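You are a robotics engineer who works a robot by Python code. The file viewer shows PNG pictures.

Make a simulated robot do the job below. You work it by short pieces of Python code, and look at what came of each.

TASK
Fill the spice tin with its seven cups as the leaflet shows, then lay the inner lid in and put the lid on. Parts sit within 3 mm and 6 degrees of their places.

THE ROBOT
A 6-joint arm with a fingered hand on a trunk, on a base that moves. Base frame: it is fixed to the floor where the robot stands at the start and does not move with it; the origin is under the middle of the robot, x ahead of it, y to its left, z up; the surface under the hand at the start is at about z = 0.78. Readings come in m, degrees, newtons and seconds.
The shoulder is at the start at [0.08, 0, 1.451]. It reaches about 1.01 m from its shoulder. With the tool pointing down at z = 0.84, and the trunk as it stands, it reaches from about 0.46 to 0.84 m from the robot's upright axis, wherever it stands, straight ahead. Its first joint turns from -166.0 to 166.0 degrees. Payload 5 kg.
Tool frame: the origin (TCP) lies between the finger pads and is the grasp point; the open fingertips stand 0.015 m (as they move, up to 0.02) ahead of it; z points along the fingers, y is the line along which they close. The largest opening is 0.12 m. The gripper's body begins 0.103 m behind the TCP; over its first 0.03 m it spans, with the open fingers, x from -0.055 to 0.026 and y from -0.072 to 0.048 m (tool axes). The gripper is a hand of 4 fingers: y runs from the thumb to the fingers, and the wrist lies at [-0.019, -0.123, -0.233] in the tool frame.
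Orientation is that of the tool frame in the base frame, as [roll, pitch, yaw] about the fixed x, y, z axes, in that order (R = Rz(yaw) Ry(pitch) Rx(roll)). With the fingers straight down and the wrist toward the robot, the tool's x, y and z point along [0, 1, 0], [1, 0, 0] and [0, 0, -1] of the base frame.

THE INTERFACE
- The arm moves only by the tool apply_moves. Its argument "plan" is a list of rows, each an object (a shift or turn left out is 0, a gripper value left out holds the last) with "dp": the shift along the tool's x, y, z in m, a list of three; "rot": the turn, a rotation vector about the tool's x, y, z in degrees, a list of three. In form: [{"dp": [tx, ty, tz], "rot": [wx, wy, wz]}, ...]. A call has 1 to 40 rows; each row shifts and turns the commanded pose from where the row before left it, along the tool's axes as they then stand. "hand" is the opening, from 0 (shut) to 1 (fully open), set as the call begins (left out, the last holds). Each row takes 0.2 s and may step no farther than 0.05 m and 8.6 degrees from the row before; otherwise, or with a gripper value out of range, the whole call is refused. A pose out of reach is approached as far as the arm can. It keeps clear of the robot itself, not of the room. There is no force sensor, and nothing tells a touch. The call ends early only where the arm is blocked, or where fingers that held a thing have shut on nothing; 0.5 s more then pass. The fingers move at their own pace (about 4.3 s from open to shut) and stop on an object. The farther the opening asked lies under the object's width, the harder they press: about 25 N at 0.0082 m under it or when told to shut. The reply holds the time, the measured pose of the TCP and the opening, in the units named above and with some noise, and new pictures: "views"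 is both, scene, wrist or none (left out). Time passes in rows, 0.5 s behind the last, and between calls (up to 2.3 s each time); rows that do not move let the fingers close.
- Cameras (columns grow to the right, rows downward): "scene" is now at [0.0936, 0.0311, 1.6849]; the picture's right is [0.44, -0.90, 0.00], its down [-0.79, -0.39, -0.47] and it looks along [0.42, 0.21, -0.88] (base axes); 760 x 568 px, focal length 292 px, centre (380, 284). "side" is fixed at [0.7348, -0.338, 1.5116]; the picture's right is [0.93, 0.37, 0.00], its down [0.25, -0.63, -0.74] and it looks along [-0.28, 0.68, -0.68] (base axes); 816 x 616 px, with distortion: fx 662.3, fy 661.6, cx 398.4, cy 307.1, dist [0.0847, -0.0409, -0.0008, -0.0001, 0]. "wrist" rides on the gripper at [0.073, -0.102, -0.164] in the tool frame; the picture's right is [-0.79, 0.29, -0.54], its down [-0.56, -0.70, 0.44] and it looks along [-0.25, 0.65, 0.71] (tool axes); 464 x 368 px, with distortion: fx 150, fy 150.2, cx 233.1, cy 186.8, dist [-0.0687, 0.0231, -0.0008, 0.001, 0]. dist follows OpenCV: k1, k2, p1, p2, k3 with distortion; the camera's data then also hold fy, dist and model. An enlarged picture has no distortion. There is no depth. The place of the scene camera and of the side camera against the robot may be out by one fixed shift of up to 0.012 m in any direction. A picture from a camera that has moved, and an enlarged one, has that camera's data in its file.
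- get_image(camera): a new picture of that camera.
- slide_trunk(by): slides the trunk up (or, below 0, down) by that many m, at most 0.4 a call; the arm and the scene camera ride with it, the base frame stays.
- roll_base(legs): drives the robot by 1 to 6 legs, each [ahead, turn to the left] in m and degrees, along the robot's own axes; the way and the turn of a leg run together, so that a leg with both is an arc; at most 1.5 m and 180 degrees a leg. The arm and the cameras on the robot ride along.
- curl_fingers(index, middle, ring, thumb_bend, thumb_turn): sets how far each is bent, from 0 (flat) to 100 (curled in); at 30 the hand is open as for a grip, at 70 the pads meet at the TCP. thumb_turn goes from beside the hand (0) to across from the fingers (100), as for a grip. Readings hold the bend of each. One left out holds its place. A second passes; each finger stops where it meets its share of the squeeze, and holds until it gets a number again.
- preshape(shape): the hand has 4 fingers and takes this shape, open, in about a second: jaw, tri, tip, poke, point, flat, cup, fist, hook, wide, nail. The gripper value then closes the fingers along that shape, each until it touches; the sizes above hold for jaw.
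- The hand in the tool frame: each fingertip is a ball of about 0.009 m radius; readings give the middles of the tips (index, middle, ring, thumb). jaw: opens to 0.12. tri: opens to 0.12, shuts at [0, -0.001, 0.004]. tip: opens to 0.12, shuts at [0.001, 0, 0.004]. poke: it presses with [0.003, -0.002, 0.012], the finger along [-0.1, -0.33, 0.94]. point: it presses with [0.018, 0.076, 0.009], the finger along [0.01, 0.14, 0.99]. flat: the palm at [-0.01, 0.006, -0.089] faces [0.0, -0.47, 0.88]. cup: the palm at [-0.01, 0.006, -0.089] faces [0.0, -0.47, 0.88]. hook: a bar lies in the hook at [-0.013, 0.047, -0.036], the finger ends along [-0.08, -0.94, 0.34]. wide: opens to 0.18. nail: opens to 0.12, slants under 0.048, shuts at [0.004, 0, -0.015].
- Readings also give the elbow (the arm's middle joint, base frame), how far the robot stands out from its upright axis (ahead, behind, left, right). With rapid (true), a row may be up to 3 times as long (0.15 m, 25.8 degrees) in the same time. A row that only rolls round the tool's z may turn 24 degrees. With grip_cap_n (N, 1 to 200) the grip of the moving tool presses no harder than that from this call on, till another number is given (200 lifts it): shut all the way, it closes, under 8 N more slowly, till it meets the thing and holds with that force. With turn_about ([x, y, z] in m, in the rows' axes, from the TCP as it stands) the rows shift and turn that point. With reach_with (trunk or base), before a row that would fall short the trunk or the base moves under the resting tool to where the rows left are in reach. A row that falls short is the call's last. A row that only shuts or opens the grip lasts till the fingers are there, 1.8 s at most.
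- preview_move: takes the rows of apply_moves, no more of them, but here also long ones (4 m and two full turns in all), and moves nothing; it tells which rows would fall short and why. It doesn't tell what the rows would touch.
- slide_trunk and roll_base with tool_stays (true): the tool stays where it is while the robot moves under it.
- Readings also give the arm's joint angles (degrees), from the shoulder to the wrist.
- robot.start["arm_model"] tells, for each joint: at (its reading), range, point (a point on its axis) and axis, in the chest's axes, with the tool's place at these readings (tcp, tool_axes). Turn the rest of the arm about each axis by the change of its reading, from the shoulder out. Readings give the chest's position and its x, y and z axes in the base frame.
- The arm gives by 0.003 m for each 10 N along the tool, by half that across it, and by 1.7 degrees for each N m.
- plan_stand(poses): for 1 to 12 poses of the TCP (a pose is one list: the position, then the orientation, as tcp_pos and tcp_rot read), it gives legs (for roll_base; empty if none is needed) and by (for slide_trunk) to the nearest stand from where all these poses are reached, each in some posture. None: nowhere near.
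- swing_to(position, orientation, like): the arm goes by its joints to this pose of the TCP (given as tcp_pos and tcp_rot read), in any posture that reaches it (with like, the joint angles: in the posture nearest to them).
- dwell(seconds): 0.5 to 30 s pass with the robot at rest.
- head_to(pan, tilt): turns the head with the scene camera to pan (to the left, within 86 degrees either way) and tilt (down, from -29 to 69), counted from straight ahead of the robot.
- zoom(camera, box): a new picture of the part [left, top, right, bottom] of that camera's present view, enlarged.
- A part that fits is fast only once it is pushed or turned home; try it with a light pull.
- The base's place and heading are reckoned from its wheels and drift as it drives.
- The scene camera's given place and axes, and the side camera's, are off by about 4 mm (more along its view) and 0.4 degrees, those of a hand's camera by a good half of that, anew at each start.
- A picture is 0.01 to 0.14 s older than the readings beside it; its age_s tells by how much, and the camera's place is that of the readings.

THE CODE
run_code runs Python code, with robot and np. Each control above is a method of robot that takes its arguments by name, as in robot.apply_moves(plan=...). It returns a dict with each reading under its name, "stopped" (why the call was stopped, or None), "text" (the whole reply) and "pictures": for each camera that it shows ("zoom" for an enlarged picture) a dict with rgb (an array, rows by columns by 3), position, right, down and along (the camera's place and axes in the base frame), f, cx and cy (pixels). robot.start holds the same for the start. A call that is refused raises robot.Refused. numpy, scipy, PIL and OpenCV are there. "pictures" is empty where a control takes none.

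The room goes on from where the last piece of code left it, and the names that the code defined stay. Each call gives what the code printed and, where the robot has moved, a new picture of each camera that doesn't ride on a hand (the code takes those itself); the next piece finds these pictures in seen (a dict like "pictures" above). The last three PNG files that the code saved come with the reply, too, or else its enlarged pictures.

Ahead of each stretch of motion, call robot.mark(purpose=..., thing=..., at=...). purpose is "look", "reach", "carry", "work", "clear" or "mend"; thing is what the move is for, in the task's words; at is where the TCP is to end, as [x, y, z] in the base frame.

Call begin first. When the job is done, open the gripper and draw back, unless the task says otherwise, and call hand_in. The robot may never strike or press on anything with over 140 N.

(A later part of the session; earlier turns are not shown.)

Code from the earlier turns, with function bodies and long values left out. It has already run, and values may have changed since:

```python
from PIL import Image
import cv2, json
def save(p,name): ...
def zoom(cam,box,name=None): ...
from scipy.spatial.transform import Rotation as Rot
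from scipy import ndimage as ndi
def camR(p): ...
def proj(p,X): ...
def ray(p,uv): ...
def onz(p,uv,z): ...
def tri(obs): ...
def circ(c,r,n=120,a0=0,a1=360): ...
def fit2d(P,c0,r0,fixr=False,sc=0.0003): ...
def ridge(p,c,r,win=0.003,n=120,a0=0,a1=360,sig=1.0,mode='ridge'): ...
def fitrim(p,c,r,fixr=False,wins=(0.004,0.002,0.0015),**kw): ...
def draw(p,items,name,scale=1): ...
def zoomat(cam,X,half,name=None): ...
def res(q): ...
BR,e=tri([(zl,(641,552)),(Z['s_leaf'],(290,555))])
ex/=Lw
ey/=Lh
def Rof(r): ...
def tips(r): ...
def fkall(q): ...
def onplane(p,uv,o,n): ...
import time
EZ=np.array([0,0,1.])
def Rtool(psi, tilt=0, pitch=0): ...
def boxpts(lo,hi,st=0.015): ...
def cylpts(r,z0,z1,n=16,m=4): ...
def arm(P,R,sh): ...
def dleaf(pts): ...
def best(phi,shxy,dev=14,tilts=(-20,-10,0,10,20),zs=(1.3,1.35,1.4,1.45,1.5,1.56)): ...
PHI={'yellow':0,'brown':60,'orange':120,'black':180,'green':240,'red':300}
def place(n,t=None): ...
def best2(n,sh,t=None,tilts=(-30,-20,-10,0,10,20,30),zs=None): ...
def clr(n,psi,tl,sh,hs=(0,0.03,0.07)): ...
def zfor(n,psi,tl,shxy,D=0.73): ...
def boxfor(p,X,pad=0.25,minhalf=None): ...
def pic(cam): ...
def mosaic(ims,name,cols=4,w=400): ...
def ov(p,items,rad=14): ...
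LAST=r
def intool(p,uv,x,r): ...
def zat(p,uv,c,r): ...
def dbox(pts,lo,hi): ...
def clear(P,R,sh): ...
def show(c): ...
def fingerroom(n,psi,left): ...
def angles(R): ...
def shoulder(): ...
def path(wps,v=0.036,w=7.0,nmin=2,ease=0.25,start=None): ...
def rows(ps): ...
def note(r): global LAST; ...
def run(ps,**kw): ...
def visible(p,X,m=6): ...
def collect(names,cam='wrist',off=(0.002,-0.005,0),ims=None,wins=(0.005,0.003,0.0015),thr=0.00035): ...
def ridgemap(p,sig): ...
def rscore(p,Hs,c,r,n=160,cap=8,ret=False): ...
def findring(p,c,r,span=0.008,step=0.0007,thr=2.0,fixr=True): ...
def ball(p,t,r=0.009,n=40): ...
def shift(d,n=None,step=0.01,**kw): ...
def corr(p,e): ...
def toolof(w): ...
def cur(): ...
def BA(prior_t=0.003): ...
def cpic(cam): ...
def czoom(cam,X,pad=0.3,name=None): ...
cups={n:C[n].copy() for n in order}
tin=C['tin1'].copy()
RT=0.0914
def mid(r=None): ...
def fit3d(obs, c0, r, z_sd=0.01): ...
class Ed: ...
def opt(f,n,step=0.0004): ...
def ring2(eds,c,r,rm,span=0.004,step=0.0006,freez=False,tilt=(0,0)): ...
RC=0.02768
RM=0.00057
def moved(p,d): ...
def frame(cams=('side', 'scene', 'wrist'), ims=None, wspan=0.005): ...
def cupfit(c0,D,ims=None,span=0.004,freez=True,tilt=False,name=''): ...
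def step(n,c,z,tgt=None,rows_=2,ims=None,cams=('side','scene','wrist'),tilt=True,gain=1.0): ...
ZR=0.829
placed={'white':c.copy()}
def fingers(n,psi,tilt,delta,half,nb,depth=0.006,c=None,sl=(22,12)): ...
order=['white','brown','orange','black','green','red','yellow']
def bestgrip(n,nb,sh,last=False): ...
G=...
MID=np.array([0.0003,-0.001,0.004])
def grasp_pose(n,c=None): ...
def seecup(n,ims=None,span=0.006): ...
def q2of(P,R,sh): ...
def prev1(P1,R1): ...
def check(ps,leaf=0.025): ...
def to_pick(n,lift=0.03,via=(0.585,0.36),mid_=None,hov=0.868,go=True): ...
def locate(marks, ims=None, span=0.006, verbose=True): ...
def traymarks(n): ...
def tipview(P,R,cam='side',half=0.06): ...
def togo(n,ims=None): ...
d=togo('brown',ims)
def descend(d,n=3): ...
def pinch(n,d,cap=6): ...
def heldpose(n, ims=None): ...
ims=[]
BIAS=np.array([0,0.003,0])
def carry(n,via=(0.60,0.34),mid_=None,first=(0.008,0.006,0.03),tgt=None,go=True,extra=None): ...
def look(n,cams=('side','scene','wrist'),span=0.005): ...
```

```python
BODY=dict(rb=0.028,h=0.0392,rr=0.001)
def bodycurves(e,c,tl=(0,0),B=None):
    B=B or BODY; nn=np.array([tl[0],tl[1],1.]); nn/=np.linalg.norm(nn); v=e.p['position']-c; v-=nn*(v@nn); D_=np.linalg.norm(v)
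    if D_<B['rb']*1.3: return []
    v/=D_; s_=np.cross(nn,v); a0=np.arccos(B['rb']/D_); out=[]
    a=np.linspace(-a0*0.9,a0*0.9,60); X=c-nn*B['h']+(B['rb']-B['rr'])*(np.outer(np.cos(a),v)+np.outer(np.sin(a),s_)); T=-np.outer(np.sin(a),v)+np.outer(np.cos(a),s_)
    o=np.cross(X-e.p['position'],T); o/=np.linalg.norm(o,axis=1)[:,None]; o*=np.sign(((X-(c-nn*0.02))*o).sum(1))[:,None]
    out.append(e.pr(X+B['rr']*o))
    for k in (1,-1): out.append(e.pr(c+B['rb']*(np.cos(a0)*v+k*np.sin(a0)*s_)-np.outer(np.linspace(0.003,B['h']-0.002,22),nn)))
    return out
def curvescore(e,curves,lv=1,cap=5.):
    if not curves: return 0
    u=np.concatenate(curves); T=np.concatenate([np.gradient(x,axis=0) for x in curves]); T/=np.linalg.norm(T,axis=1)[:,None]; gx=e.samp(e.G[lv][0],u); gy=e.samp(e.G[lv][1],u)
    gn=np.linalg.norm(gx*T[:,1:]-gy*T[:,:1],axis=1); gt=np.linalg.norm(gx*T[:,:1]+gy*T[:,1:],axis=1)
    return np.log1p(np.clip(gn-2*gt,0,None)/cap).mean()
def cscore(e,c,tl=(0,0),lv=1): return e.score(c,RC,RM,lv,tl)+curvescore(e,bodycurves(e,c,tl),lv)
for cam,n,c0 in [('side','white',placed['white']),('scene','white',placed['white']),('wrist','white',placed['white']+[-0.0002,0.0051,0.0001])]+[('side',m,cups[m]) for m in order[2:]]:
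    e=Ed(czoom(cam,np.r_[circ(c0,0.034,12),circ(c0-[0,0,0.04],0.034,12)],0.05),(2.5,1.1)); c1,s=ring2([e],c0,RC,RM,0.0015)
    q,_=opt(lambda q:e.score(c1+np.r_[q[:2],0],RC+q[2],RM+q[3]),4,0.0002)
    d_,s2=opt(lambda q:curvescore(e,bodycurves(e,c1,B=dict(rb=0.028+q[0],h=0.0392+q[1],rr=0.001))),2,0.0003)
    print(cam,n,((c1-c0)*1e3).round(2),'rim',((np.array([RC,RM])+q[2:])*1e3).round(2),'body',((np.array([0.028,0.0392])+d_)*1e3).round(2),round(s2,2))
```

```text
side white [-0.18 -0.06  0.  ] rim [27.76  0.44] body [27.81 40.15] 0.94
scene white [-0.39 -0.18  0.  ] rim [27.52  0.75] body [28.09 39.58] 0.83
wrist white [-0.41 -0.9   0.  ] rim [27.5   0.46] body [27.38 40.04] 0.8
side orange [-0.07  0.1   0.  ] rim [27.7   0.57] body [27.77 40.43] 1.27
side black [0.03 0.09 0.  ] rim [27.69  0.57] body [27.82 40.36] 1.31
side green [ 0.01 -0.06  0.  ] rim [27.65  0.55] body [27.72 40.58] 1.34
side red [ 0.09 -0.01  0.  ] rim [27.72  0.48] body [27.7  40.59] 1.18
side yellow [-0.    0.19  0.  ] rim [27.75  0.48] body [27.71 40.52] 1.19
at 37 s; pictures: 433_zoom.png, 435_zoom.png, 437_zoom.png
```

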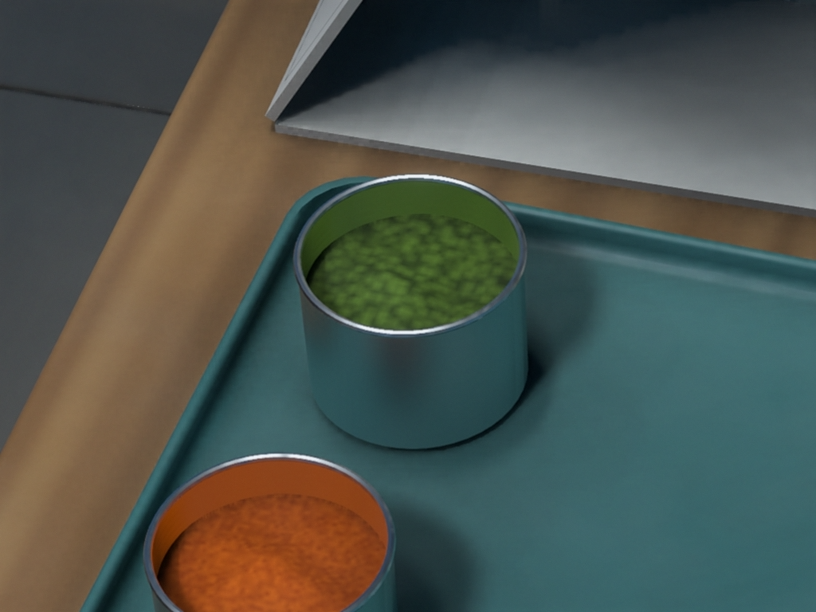

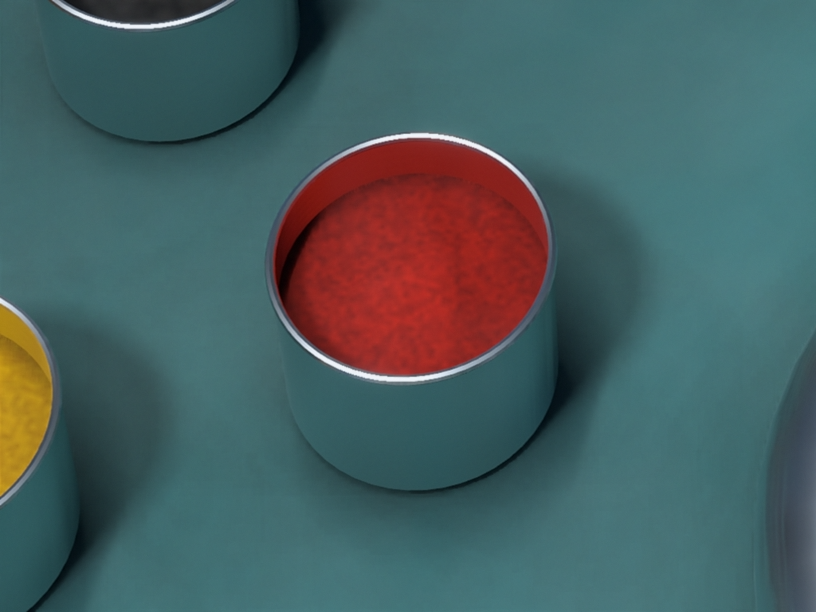

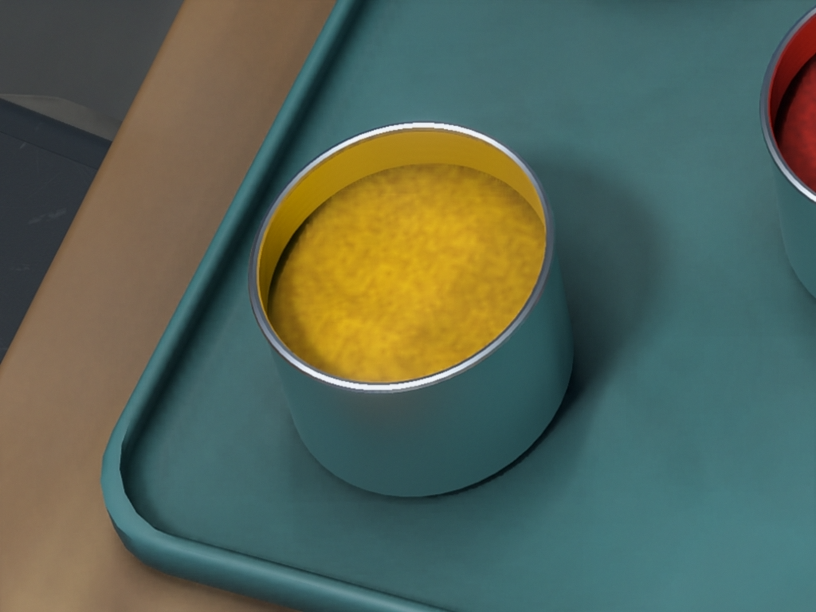

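```python
BODY=dict(rb=0.02776,h=0.0403,rr=0.001)
def cupfit(c0,D,ims=None,span=0.004,freez=True,tilt=False,name='',zspan=0.003):
    eds={cam:Ed(moved(czoom(cam,np.r_[circ(c0,0.034,12),circ(c0-[0,0,0.04],0.034,12)],0.05),d),(2.5,1.1)) for cam,d in D.items()}
    # the wrist view keeps only its line of sight: its scale may float
    def f(c,tl=(0,0),lv=1,k=0.012):
        return sum((0.6*cscore(e,c+k*(c-e.p['position']),tl,lv) if cam=='wrist' else cscore(e,c,tl,lv)) for cam,e in eds.items())
    g=np.arange(-span,span+1e-9,0.001); gz=np.arange(-zspan,zspan+1e-9,0.001) if freez else [0]
    L=sorted([(f(c0+[x,y,z],lv=0),x,y,z) for x in g for y in g for z in gz],reverse=True)[:5]; best=(-1,)
    msk=np.array([1,1,freez,tilt,tilt,1.])
    for _,*d0 in L:
        c=c0+np.array(d0); F=lambda q: f(c+(q*msk)[:3],(q*msk)[3:5],1,0.012+q[5])-0.02*(q[5]/0.01)**2-0.01*np.sum((q*(1-msk))**2)*1e3
        d,s=opt(F,6,[0.0004]*3+[0.012]*2+[0.005])
        if s>best[0]: best=(s,c+(d*msk)[:3],(d*msk)[3:5],0.012+d[5])
    _,c,tl,k=best; per={}
    for cam,e in eds.items():
        cc=c+k*(c-e.p['position'])*(cam=='wrist')
        d,s=opt(lambda q:cscore(e,cc+np.r_[q,0],tl),2,0.0003); per[cam]=((d*1000).round(1).tolist(),round(float(s),2))
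        if ims is not None: ims.append(ov(e.p,[(u[::6],(255,0,255)) for u in e.sil(cc,RC,RM,tl)+bodycurves(e,cc,tl)],12))
    o=c[:2]-place(name); a=np.radians(PHI.get(name,-9.3)+9.3)
    print(' ',name,'rim',c,'off mm',(o*1000).round(1),'rad/tan',(np.array([[np.cos(a),np.sin(a)],[-np.sin(a),np.cos(a)]])@o*1e3).round(1),'tilt',np.degrees(tl).round(1),'k %.3f'%k,per); return c
t0=time.time(); c=look('brown',span=0.004); print(time.time()-t0)
```

```text
side tin [0.  0.2 0. ] 1.14
  scene tin [-0.4  0.4  0. ] 0.69
  wrist tin [-0.2  5.1  0.2] 1.32
  brown rim [0.6324 0.5685 0.883 ] off mm [-2.1  0.5] rad/tan [-0.2  2.2] tilt [ 0.6 -0.4] k -0.003 {'side': ([0.1, 0.1], 1.14), 'scene': ([0.1, 0.1], 2.03), 'wrist': ([-0.3, -0.2], 1.52)}
14.476880311965942
at 37 s; pictures: a.png
```

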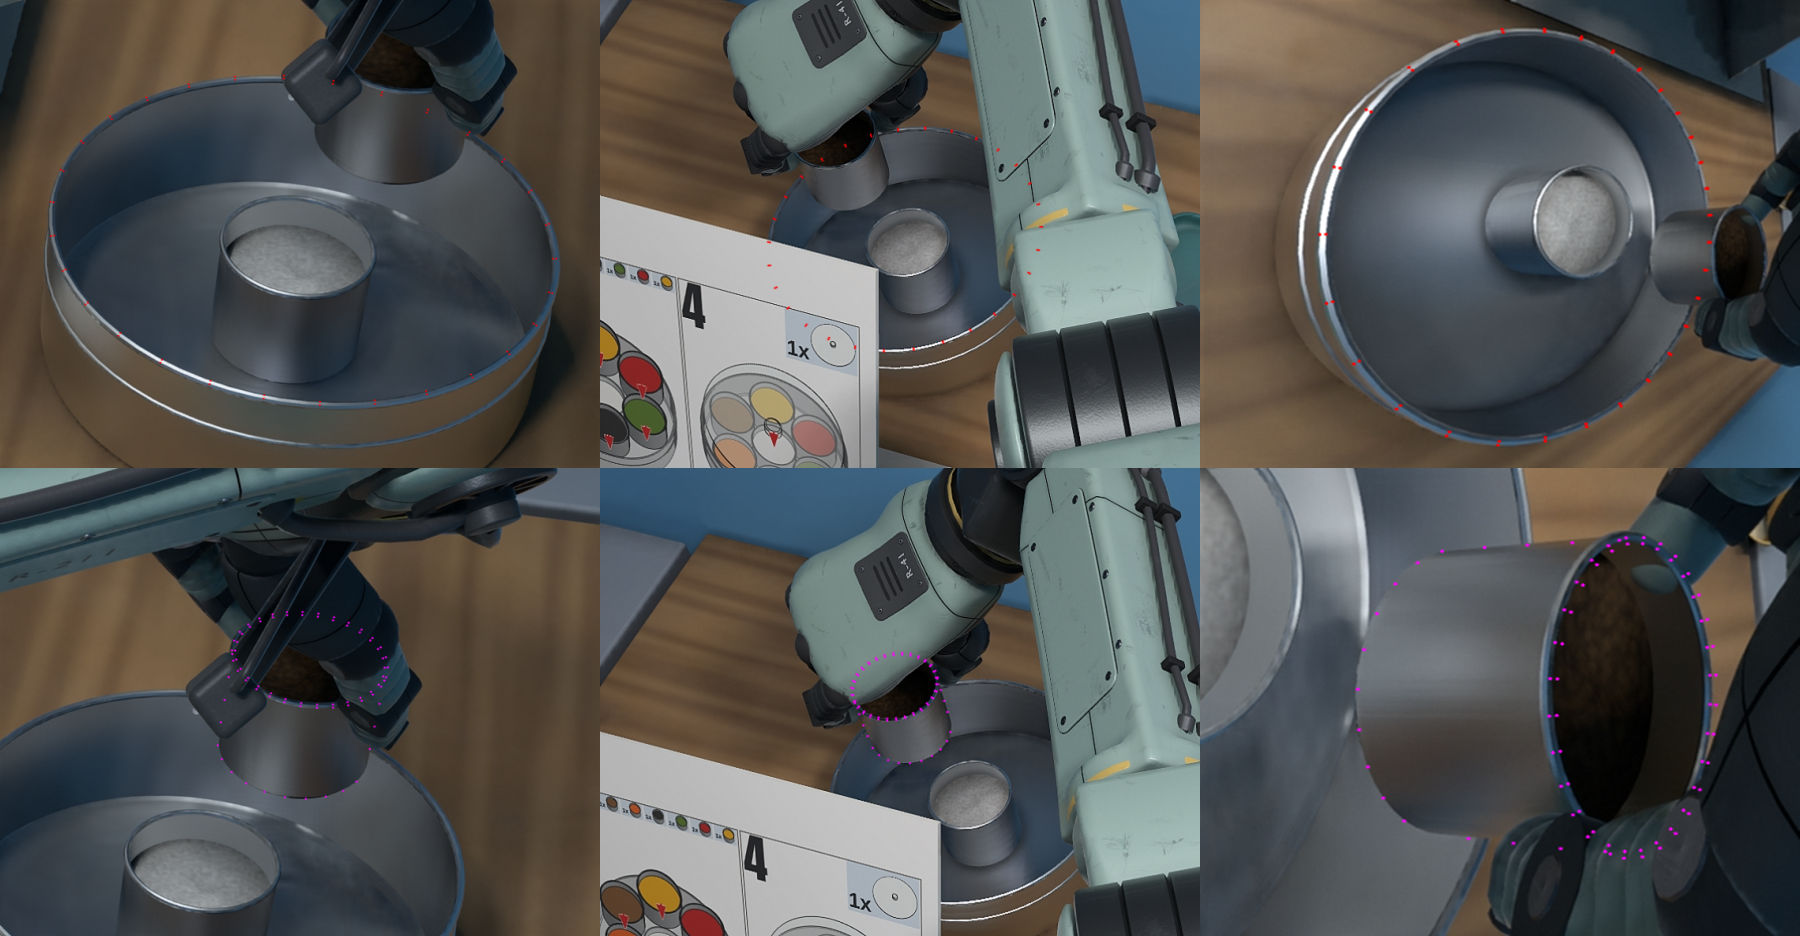

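```python
def step(n,c,z,tgt=None,cams=('side','scene','wrist'),gain=1.0,span=0.003):
    tgt=place(n) if tgt is None else tgt
    d=np.r_[(tgt-c[:2])*gain,z-c[2]]; P,R=cur()
    fr=[0.06,0.18,0.38,0.6,0.8,0.94,1] if abs(d[2])>0.02 else ([0.35,1] if abs(d[2])>0.0025 else [1])
    ps=[(P,R)]+[(P+np.r_[d[:2],d[2]*k],R) for k in fr]
    if not check(ps,0.02): print('NOT RUN'); return c
    run(ps); ims=[]
    D=frame(cams,ims,0.007); c=cupfit(np.r_[(c+d)[:2],max(z,ZR)],D,ims,span,tilt=True,name=n,zspan=0.002); mosaic(ims,'a.png',len(cams),600); return c
c=step('brown',c,ZR+0.005)
```

```text
7 rows leaf 40 axis 109 shelf 358 tiffin 291 table 77 cups 150 wall 100 q6 80 D 715 Dmax 735 | every row is in reach
t 38.9 stop None tcp [0.6333, 0.5707, 0.8318] [144.7 -30.2   0.3] w 0.0515 I [0.0001, 0.0354, 0.0043] T [0.0013, -0.0364, 0.0023] bend [52.0, 100.0, 100.0, 52.0, 100.0] chest [0.0694, -0.0003, 1.3414] q [-38.4, 49.5, 0.0, 36.3, 45.5, -74.3, -124.8]
  side tin [0.  0.2 0. ] 1.2
  scene tin [-0.2  0.3  0. ] 0.58
  wrist tin [-1.2  5.2 -1.9] 1.29
  brown rim [0.6335 0.5674 0.8334] off mm [-0.9 -0.6] rad/tan [-0.9  0.6] tilt [-0.3  0.4] k 0.003 {'side': ([-0.0, 0.3], 1.0), 'scene': ([0.2, 0.1], 1.48), 'wrist': ([-0.3, -0.4], 1.58)}
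at 39 s; pictures: scene, side, a.png
```

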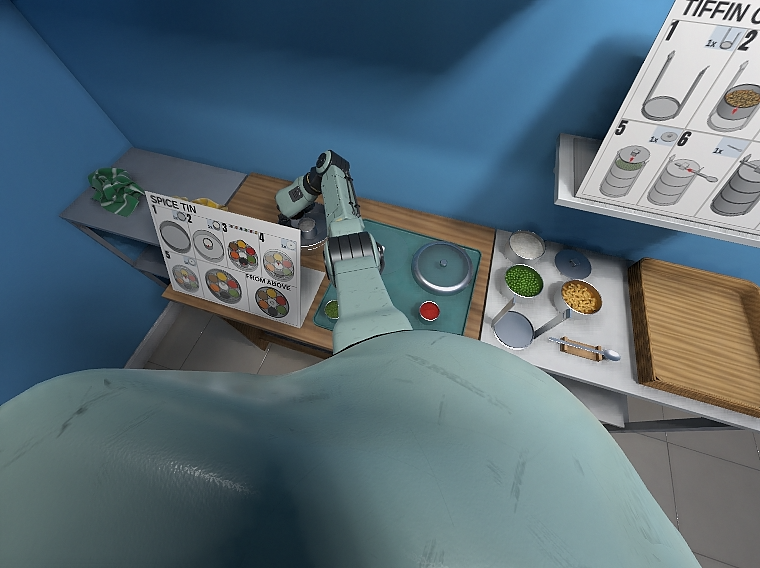

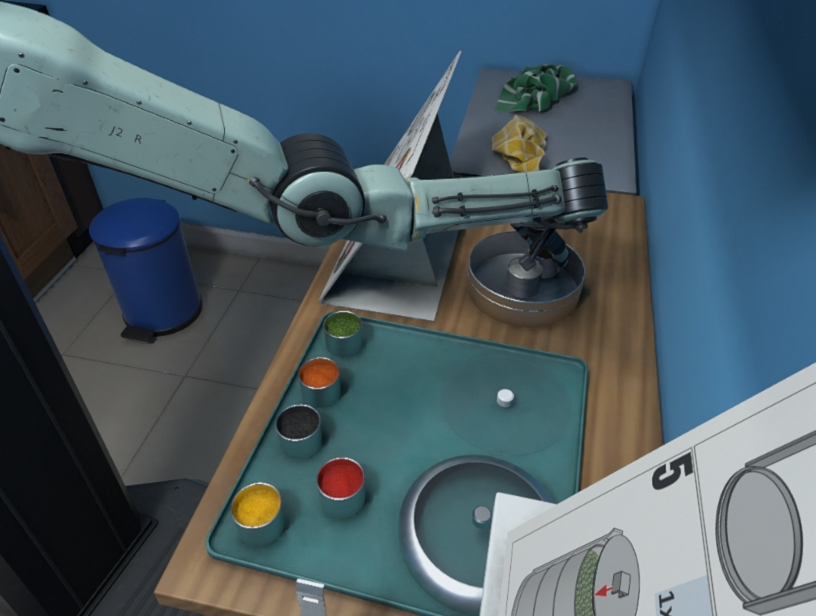

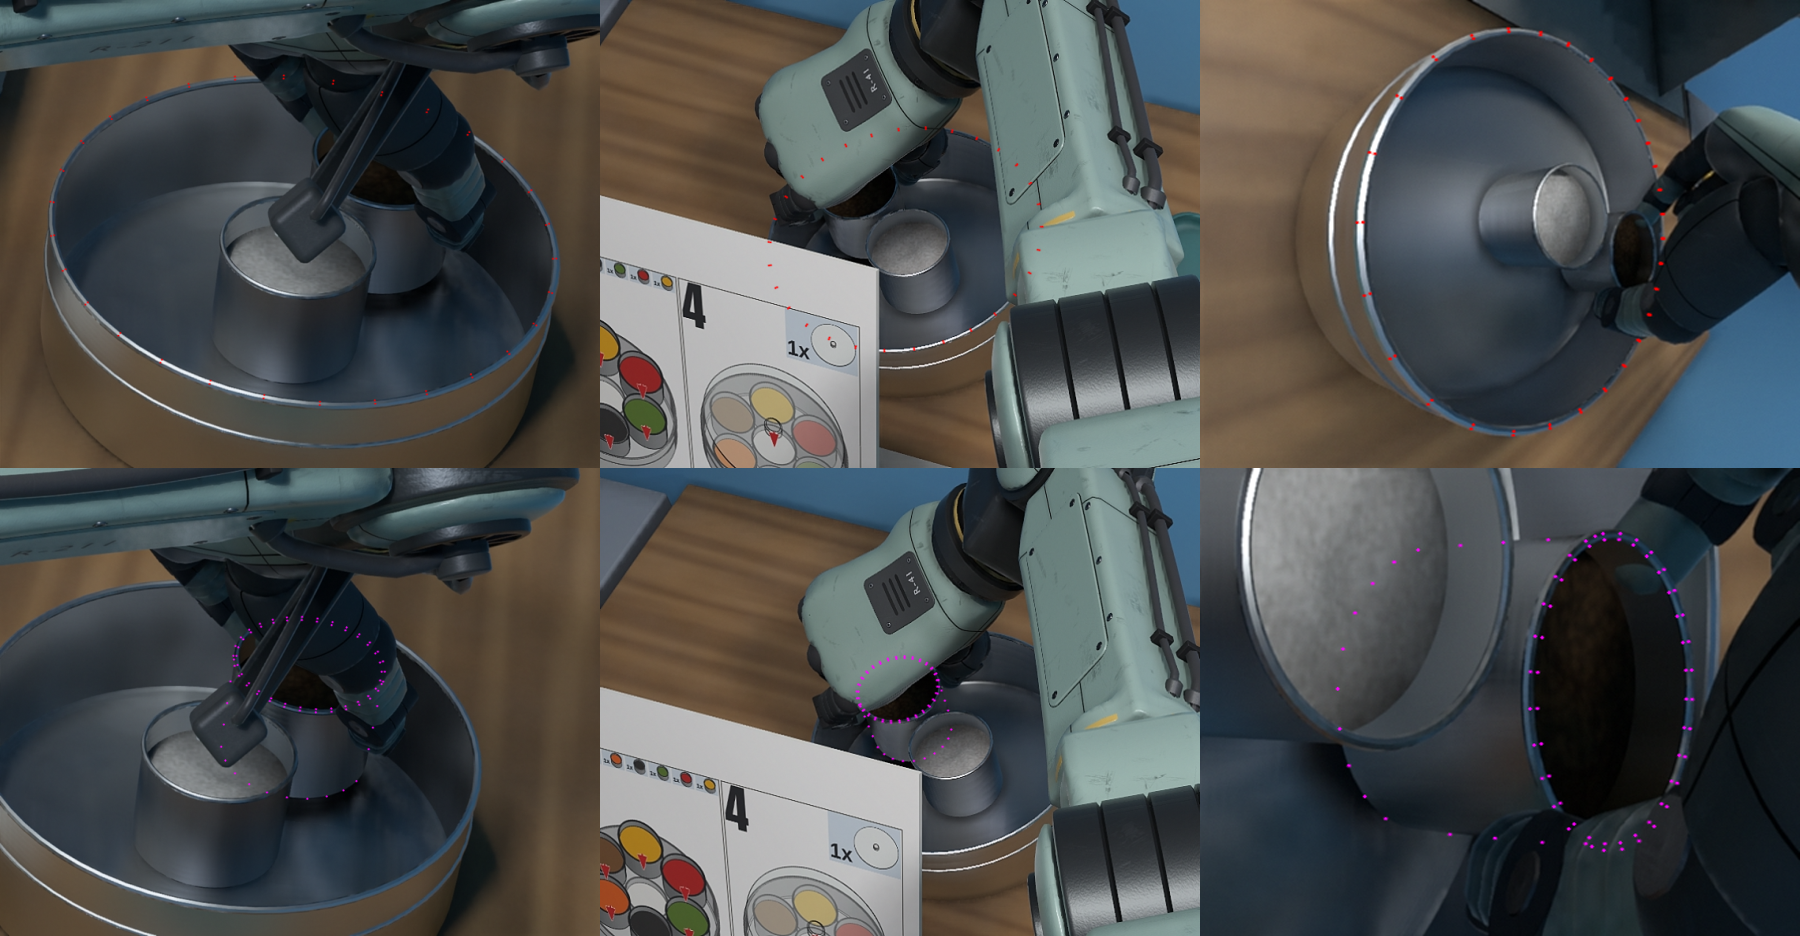

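```python
def release(n,c,hand=0.485,cams=('side','scene','wrist')):
    P,R=cur(); robot.mark(purpose='clear',thing=n+' cup',at=(P+[0,0,0.025]).tolist())
    note(robot.apply_moves(plan=[{}],hand=hand)); ims=[]
    D=frame(cams,ims,0.007); c=cupfit(np.r_[c[:2],ZR],D,ims,0.003,tilt=True,name=n,zspan=0.001); mosaic(ims,'a.png',len(cams),600); return c
c=step('brown',c,ZR-0.001)
if np.linalg.norm(c[:2]-place('brown'))<0.0013 and c[2]<ZR+0.001: c=release('brown',c)
```

```text
2 rows leaf 40 axis 108 shelf 358 tiffin 294 table 70 cups 146 wall 103 q6 74 D 734 Dmax 737 | every row is in reach
t 39.7 stop None tcp [0.6339, 0.5715, 0.8263] [144.5 -30.2   0.4] w 0.0515 I [0.0001, 0.0354, 0.0043] T [0.0013, -0.0364, 0.0023] bend [52.0, 100.0, 100.0, 52.0, 100.0] chest [0.0694, -0.0003, 1.3414] q [-38.4, 50.2, 0.0, 34.1, 45.8, -73.1, -125.9]
  side tin [0.1 0.1 0. ] 1.25
  scene tin [-0.4  0.3  0. ] 0.54
  wrist tin [-0.   4.8 -0.9] 1.22
  brown rim [0.6347 0.5681 0.8285] off mm [0.2 0.1] rad/tan [ 0.2 -0.2] tilt [-0.2  0. ] k 0.006 {'side': ([-0.0, 0.1], 0.88), 'scene': ([0.6, 0.3], 1.39), 'wrist': ([-0.3, -0.4], 1.55)}
t 41.0 stop None tcp [0.6336, 0.5712, 0.8262] [144.6 -30.2   0.4] w 0.0583 I [-0.0005, 0.0382, 0.0053] T [0.0006, -0.0401, 0.0029] bend [50.0, 96.0, 98.0, 50.0, 100.0] chest [0.0693, -0.0004, 1.3414] q [-38.4, 50.1, 0.0, 34.2, 45.8, -73.2, -125.8]
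  side tin [0.1 0.1 0. ] 1.25
  scene tin [-0.3  0.3  0. ] 0.54
  wrist tin [-0.   4.7 -0.9] 1.21
  brown rim [0.6344 0.5679 0.8277] off mm [-0.1 -0.1] rad/tan [-0.1  0. ] tilt [-0.4  0.6] k 0.006 {'side': ([-0.0, 0.1], 0.68), 'scene': ([0.4, 0.5], 1.52), 'wrist': ([-0.1, -0.2], 1.61)}
at 41 s; pictures: scene, side, a.png
```

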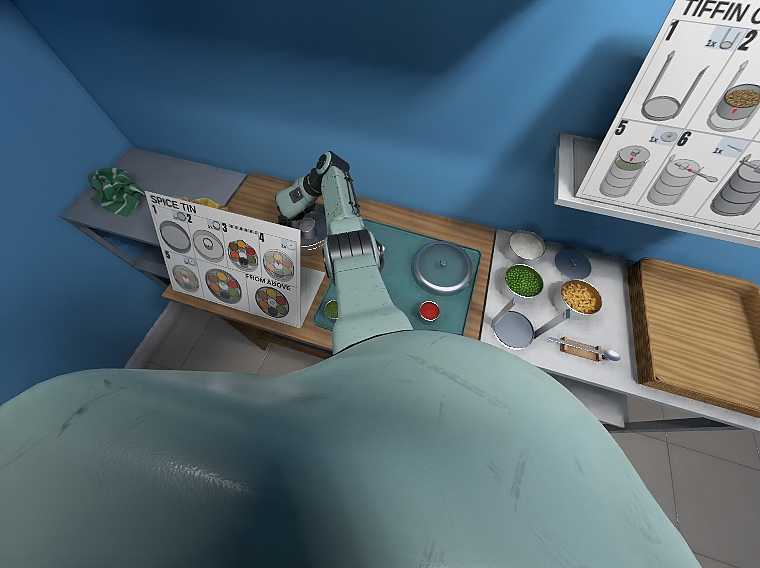

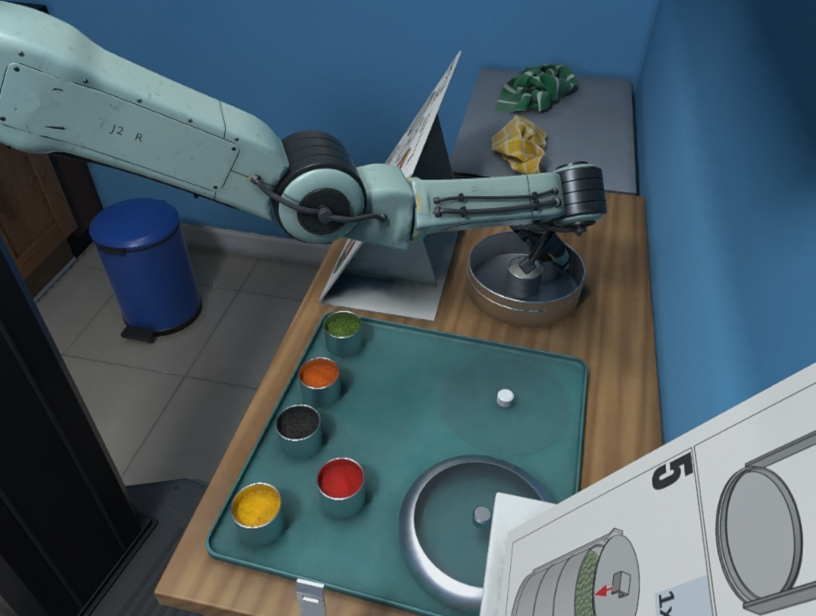

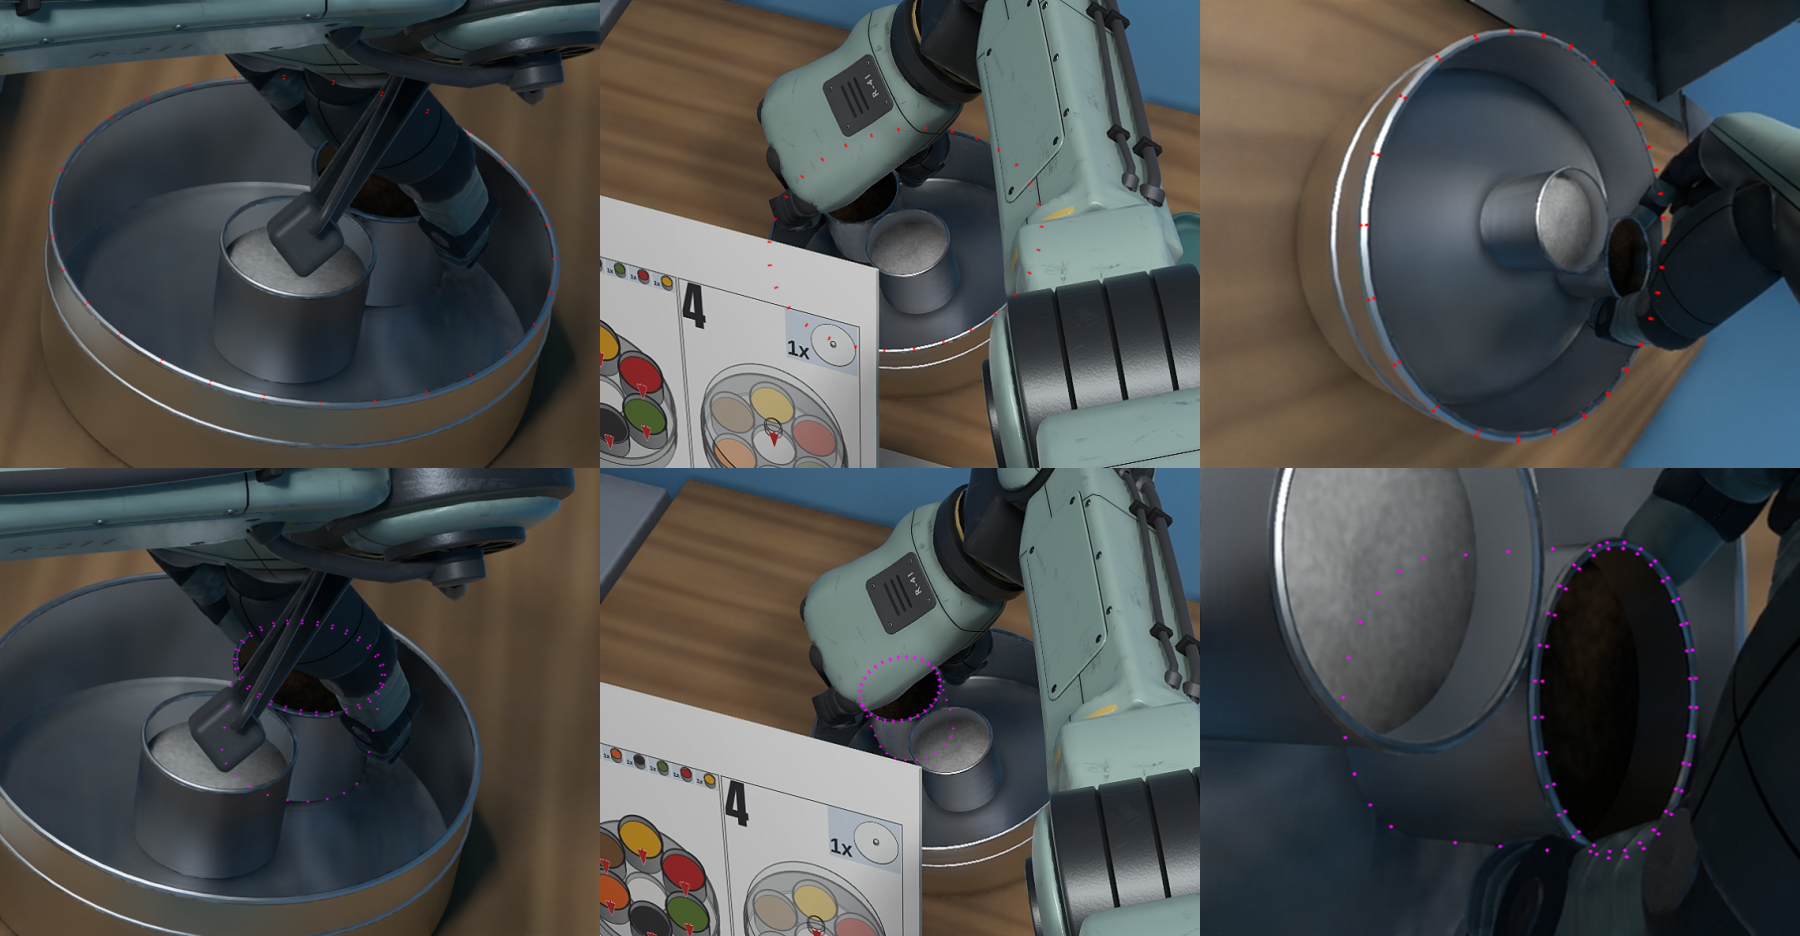

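```python
ZR=0.8285; placed['brown']=c
def liftout(h=0.022):
    P,R=cur(); return run([(P+[0,0,h*k],R) for k in (0,0.2,0.55,1)])
def survey(names=None,cams=('side','scene')):
    global tin
    ims=[]; D=frame(cams); m=-np.mean([D['side']+[0,0.00015,0]],axis=0)
    if np.linalg.norm(m)>0.0003: tin=tin+m; D={k:v+m for k,v in D.items()}; print('  tin moved',m)
    for n in (names or placed): placed[n]=cupfit(np.r_[placed[n][:2],ZR],D,None,0.003,freez=False,name=n)
    return [czoom(cam,circ(tin-[0,0,0.01],RT,24),0.1)['rgb'] for cam in cams]
liftout()
if to_pick('orange',lift=0.012,via=(0.58,0.33),mid_=(80,8),hov=0.866):
    ims=survey(); i2=[]; d=togo('orange',i2); mosaic(ims+[i2[0],i2[-1]],'a.png',2,700)
```

```text
t 42.1 stop None tcp [0.634, 0.5698, 0.8478] [144.6 -30.2   0.3] w 0.0586 I [-0.0005, 0.0382, 0.0053] T [0.0006, -0.0401, 0.0029] bend [50.0, 93.0, 95.0, 50.0, 100.0] chest [0.0684, 0.0004, 1.3421] q [-38.4, 49.1, 0.0, 40.1, 44.8, -76.6, -122.3]
23 rows leaf 41 axis 111 shelf 208 tiffin 114 table 85 cups 45 wall 101 q6 104 D 397 Dmax 728 | every row is in reach
t 47.0 stop None tcp [0.4083, 0.1834, 0.8487] [54.2 25.1 -0. ] w 0.0732 I [-0.0007, 0.0458, 0.0048] T [0.0, -0.0485, 0.0027] bend [45.0, 93.0, 95.0, 46.0, 100.0] chest [0.0682, 0.0004, 1.3421] q [-2.9, -10.8, 0.0, 127.3, 44.3, -102.8, -26.8]
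  side tin [0.2 0.  0. ] 1.52
  scene tin [-0.2 -0.1  0. ] 1.36
  white rim [0.6131 0.5127 0.8285] off mm [-0.3  0.3] rad/tan [-0.3  0.3] tilt [ 0. -0.] k 0.012 {'side': ([0.0, 0.0], 2.47), 'scene': ([-0.0, -0.2], 2.37)}
  brown rim [0.6345 0.5669 0.8285] off mm [ 0.  -1.1] rad/tan [-1.  -0.4] tilt [ 0. -0.] k 0.012 {'side': ([0.1, -0.0], 2.32), 'scene': ([-0.2, 0.0], 2.53)}
  reading-true mm [-0.1  0.5 -1. ] deg [-0.3  -0.03  0.23] {'orange': 1.41, 'black': 1.62, 'green': 1.93, 'red': 2.03}
  to go [  0.1  -0.3 -23.1] hand axes [-0.3 -0.2 23.1]
at 47 s; pictures: scene, side, a.png
```

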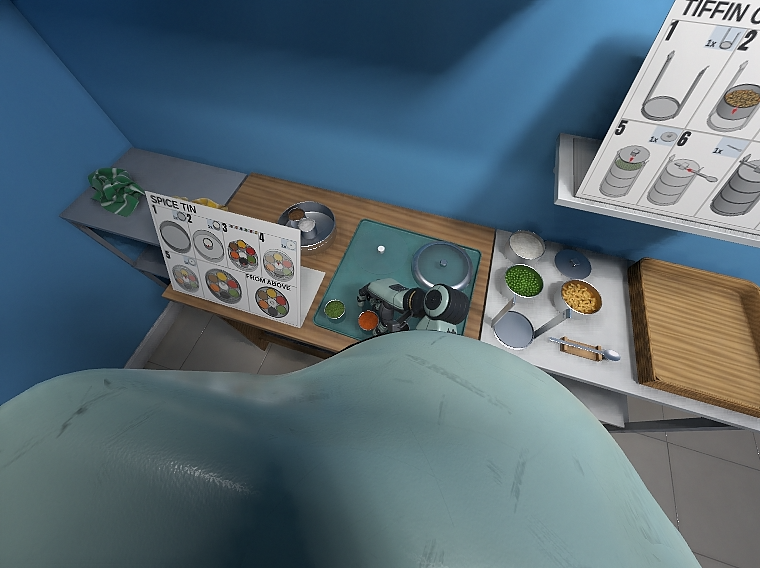

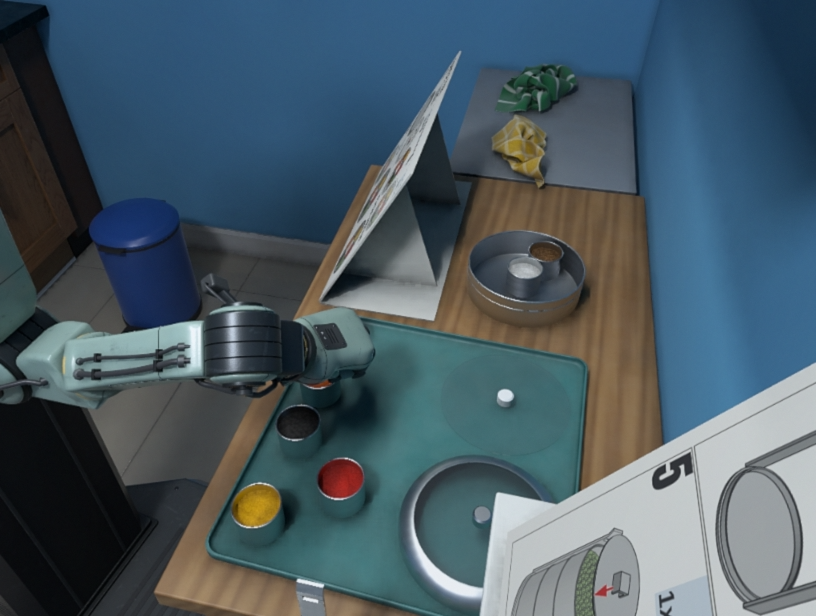

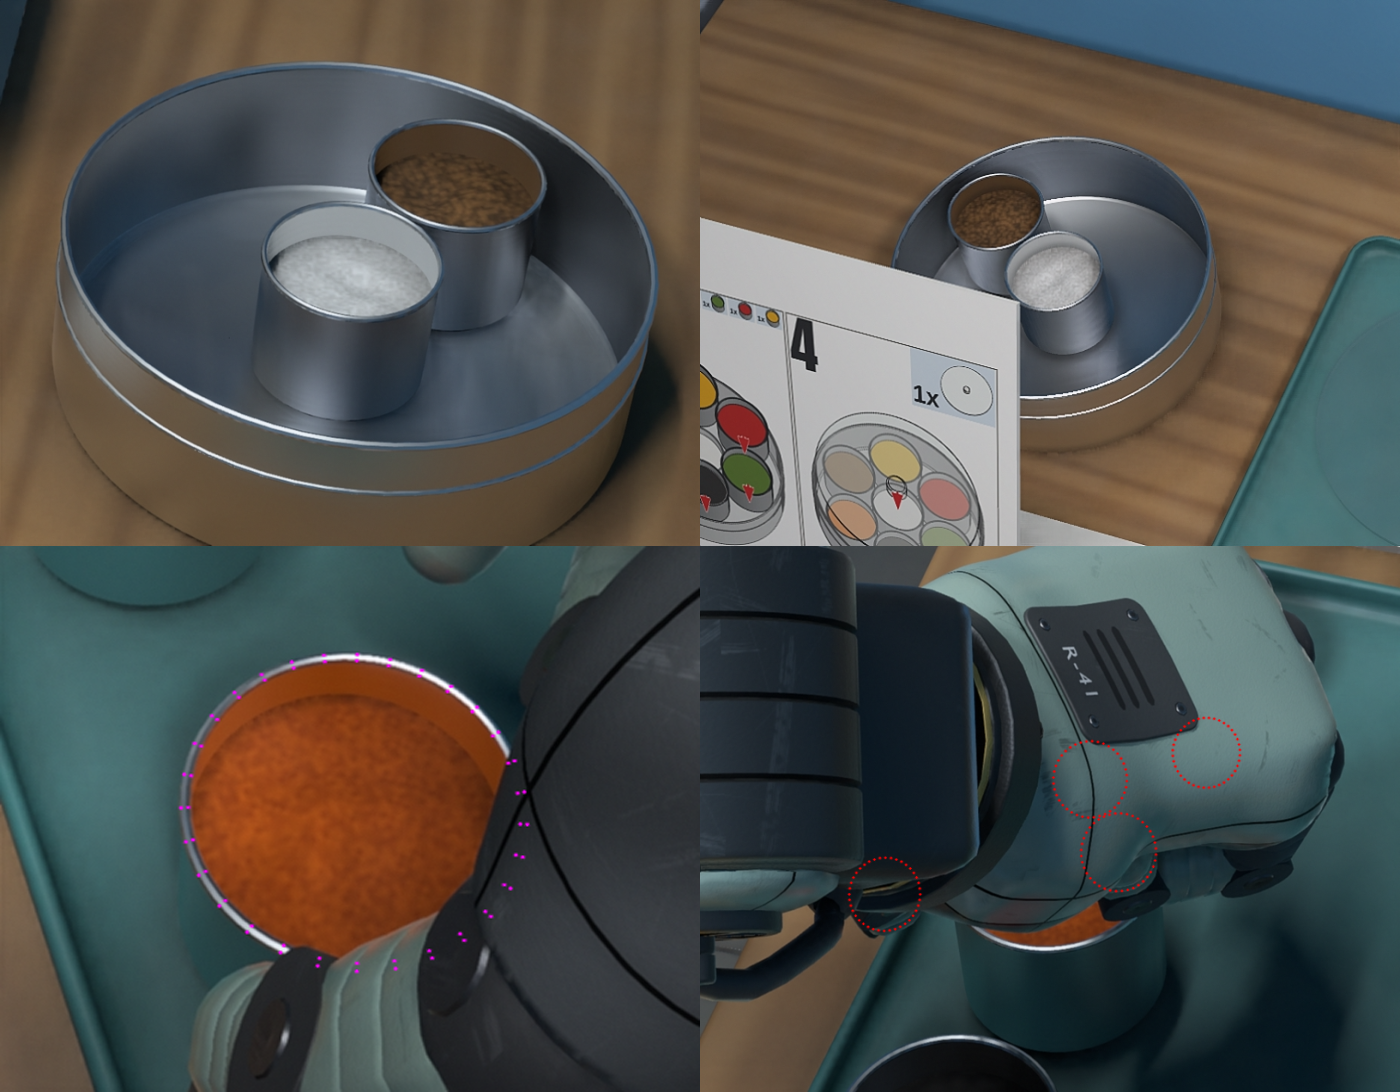

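```python
u,v=np.meshgrid(np.linspace(-0.15,0,900),np.linspace(0.15,0,900)); X=BR+u.reshape(-1,1)*ex+v.reshape(-1,1)*ey
zz=zoom('scene',boxfor(pic('scene'),X[::5000],0.05)); q=proj(zz,X).astype(np.float32)
im=cv2.remap(zz['rgb'],q[:,0].reshape(900,900),q[:,1].reshape(900,900),cv2.INTER_CUBIC); gm=ndi.gaussian_filter(im.astype(float).max(2),1.0); aa=np.linspace(0,6.283,180,endpoint=False); cs=[]
for c0 in [(402,532),(402,342),(567,437),(567,627),(402,722),(237,627),(237,437)]:
    fn_=lambda q:-np.log(ndi.map_coordinates(gm,[c0[1]+q[1]+(89+q[2])*np.sin(aa),c0[0]+q[0]+(89+q[3])*np.cos(aa)],order=1)).mean()
    b=max((fn_([x,y,0,0]),x,y) for x in range(-20,21,2) for y in range(-20,21,2)); q0=np.array([b[1],b[2],0,0]); q_,_=opt(lambda q:fn_(q+q0),4,1.0); cs.append(q_+q0+[*c0,89,89])
cs=np.array(cs); print('ring radius from leaflet mm',np.linalg.norm(cs[1:,:2]-cs[0,:2],axis=1).mean()/cs[:,2:].mean()*27.68, cs[:,2:].mean(1))
def pinch(n,d,cap=6,tol=0.0018):
    descend(d); d2=togo(n); h=d2@Rtool(G[n]['pick'])
    if abs(h[0])>tol or abs(h[2])>0.0018 or abs(h[1])>0.003: descend(d2*0.8,1); togo(n)
    note(robot.apply_moves(plan=[{}],hand=0,grip_cap_n=cap))
    if LAST['grip_width']>0.056: note(robot.apply_moves(plan=[{}],hand=0))
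    return 0.045<LAST['grip_width']<0.056
if pinch('orange',d):
    heldpose('orange')
    if carry('orange',first=(0.008,0.0,0.02),extra=(0.50,0.215,0.875,56),via=(0.575,0.36),mid_=56): c=look('orange')
```

```text
ring radius from leaflet mm 59.1404890826765 [88.8915 89.349  89.4502 89.0482 90.0496 89.3726 88.8862]
t 47.9 stop None tcp [0.4084, 0.1824, 0.8253] [54.1 25.2  0.1] w 0.0732 I [-0.0007, 0.0458, 0.0048] T [0.0, -0.0485, 0.0027] bend [45.0, 93.0, 95.0, 46.0, 100.0] chest [0.0684, 0.0004, 1.3421] q [-2.7, -11.7, 0.0, 124.2, 43.8, -100.1, -29.9]
  reading-true mm [-1.1  1.   0.3] deg [-0.27 -0.05  0.15] {'orange': 1.71, 'black': 1.44, 'green': 1.9, 'red': 1.42}
  to go [-0.6  0.9 -0.9] hand axes [1.1 0.4 0.9]
t 49.6 stop None tcp [0.4085, 0.1824, 0.8255] [54.1 25.1  0.1] w 0.0511 I [-0.0006, 0.0341, 0.0047] T [-0.0001, -0.0363, 0.0031] bend [53.0, 96.0, 98.0, 52.0, 100.0] chest [0.0685, 0.0004, 1.3421] q [-2.7, -11.7, 0.0, 124.3, 43.8, -100.1, -29.8]
  held, off plan (level hand axes) mm [0.9 0.  0.7] 1.39 tilt [-0.7  1.2] 1.41
21 rows leaf 34 axis 86 shelf 170 tiffin 104 table 64 cups 24 wall 149 q6 104 D 412 Dmax 655 | every row is in reach
t 54.3 stop None tcp [0.5786, 0.5621, 0.8795] [55.3 24.9  0.2] w 0.0511 I [-0.0006, 0.0341, 0.0047] T [-0.0001, -0.0363, 0.0031] bend [53.0, 100.0, 100.0, 52.0, 100.0] chest [0.0686, 0.0006, 1.3421] q [-40.8, 35.0, 0.0, 70.2, 29.8, -73.2, -6.3]
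  side tin [0.1 0.1 0. ] 1.2
  scene tin [-0.3  0.3  0. ] 0.43
  wrist tin [-0.3  3.7  0.8] 1.17
  orange rim [0.577  0.5587 0.8814] off mm [1.2 0.3] rad/tan [-0.6 -1.1] tilt [0.4 0.5] k 0.012 {'side': ([0.1, 0.0], 1.42), 'scene': ([-0.1, 0.3], 1.42), 'wrist': ([-0.0, -0.4], 1.38)}
at 54 s; pictures: scene, side, a.png
```

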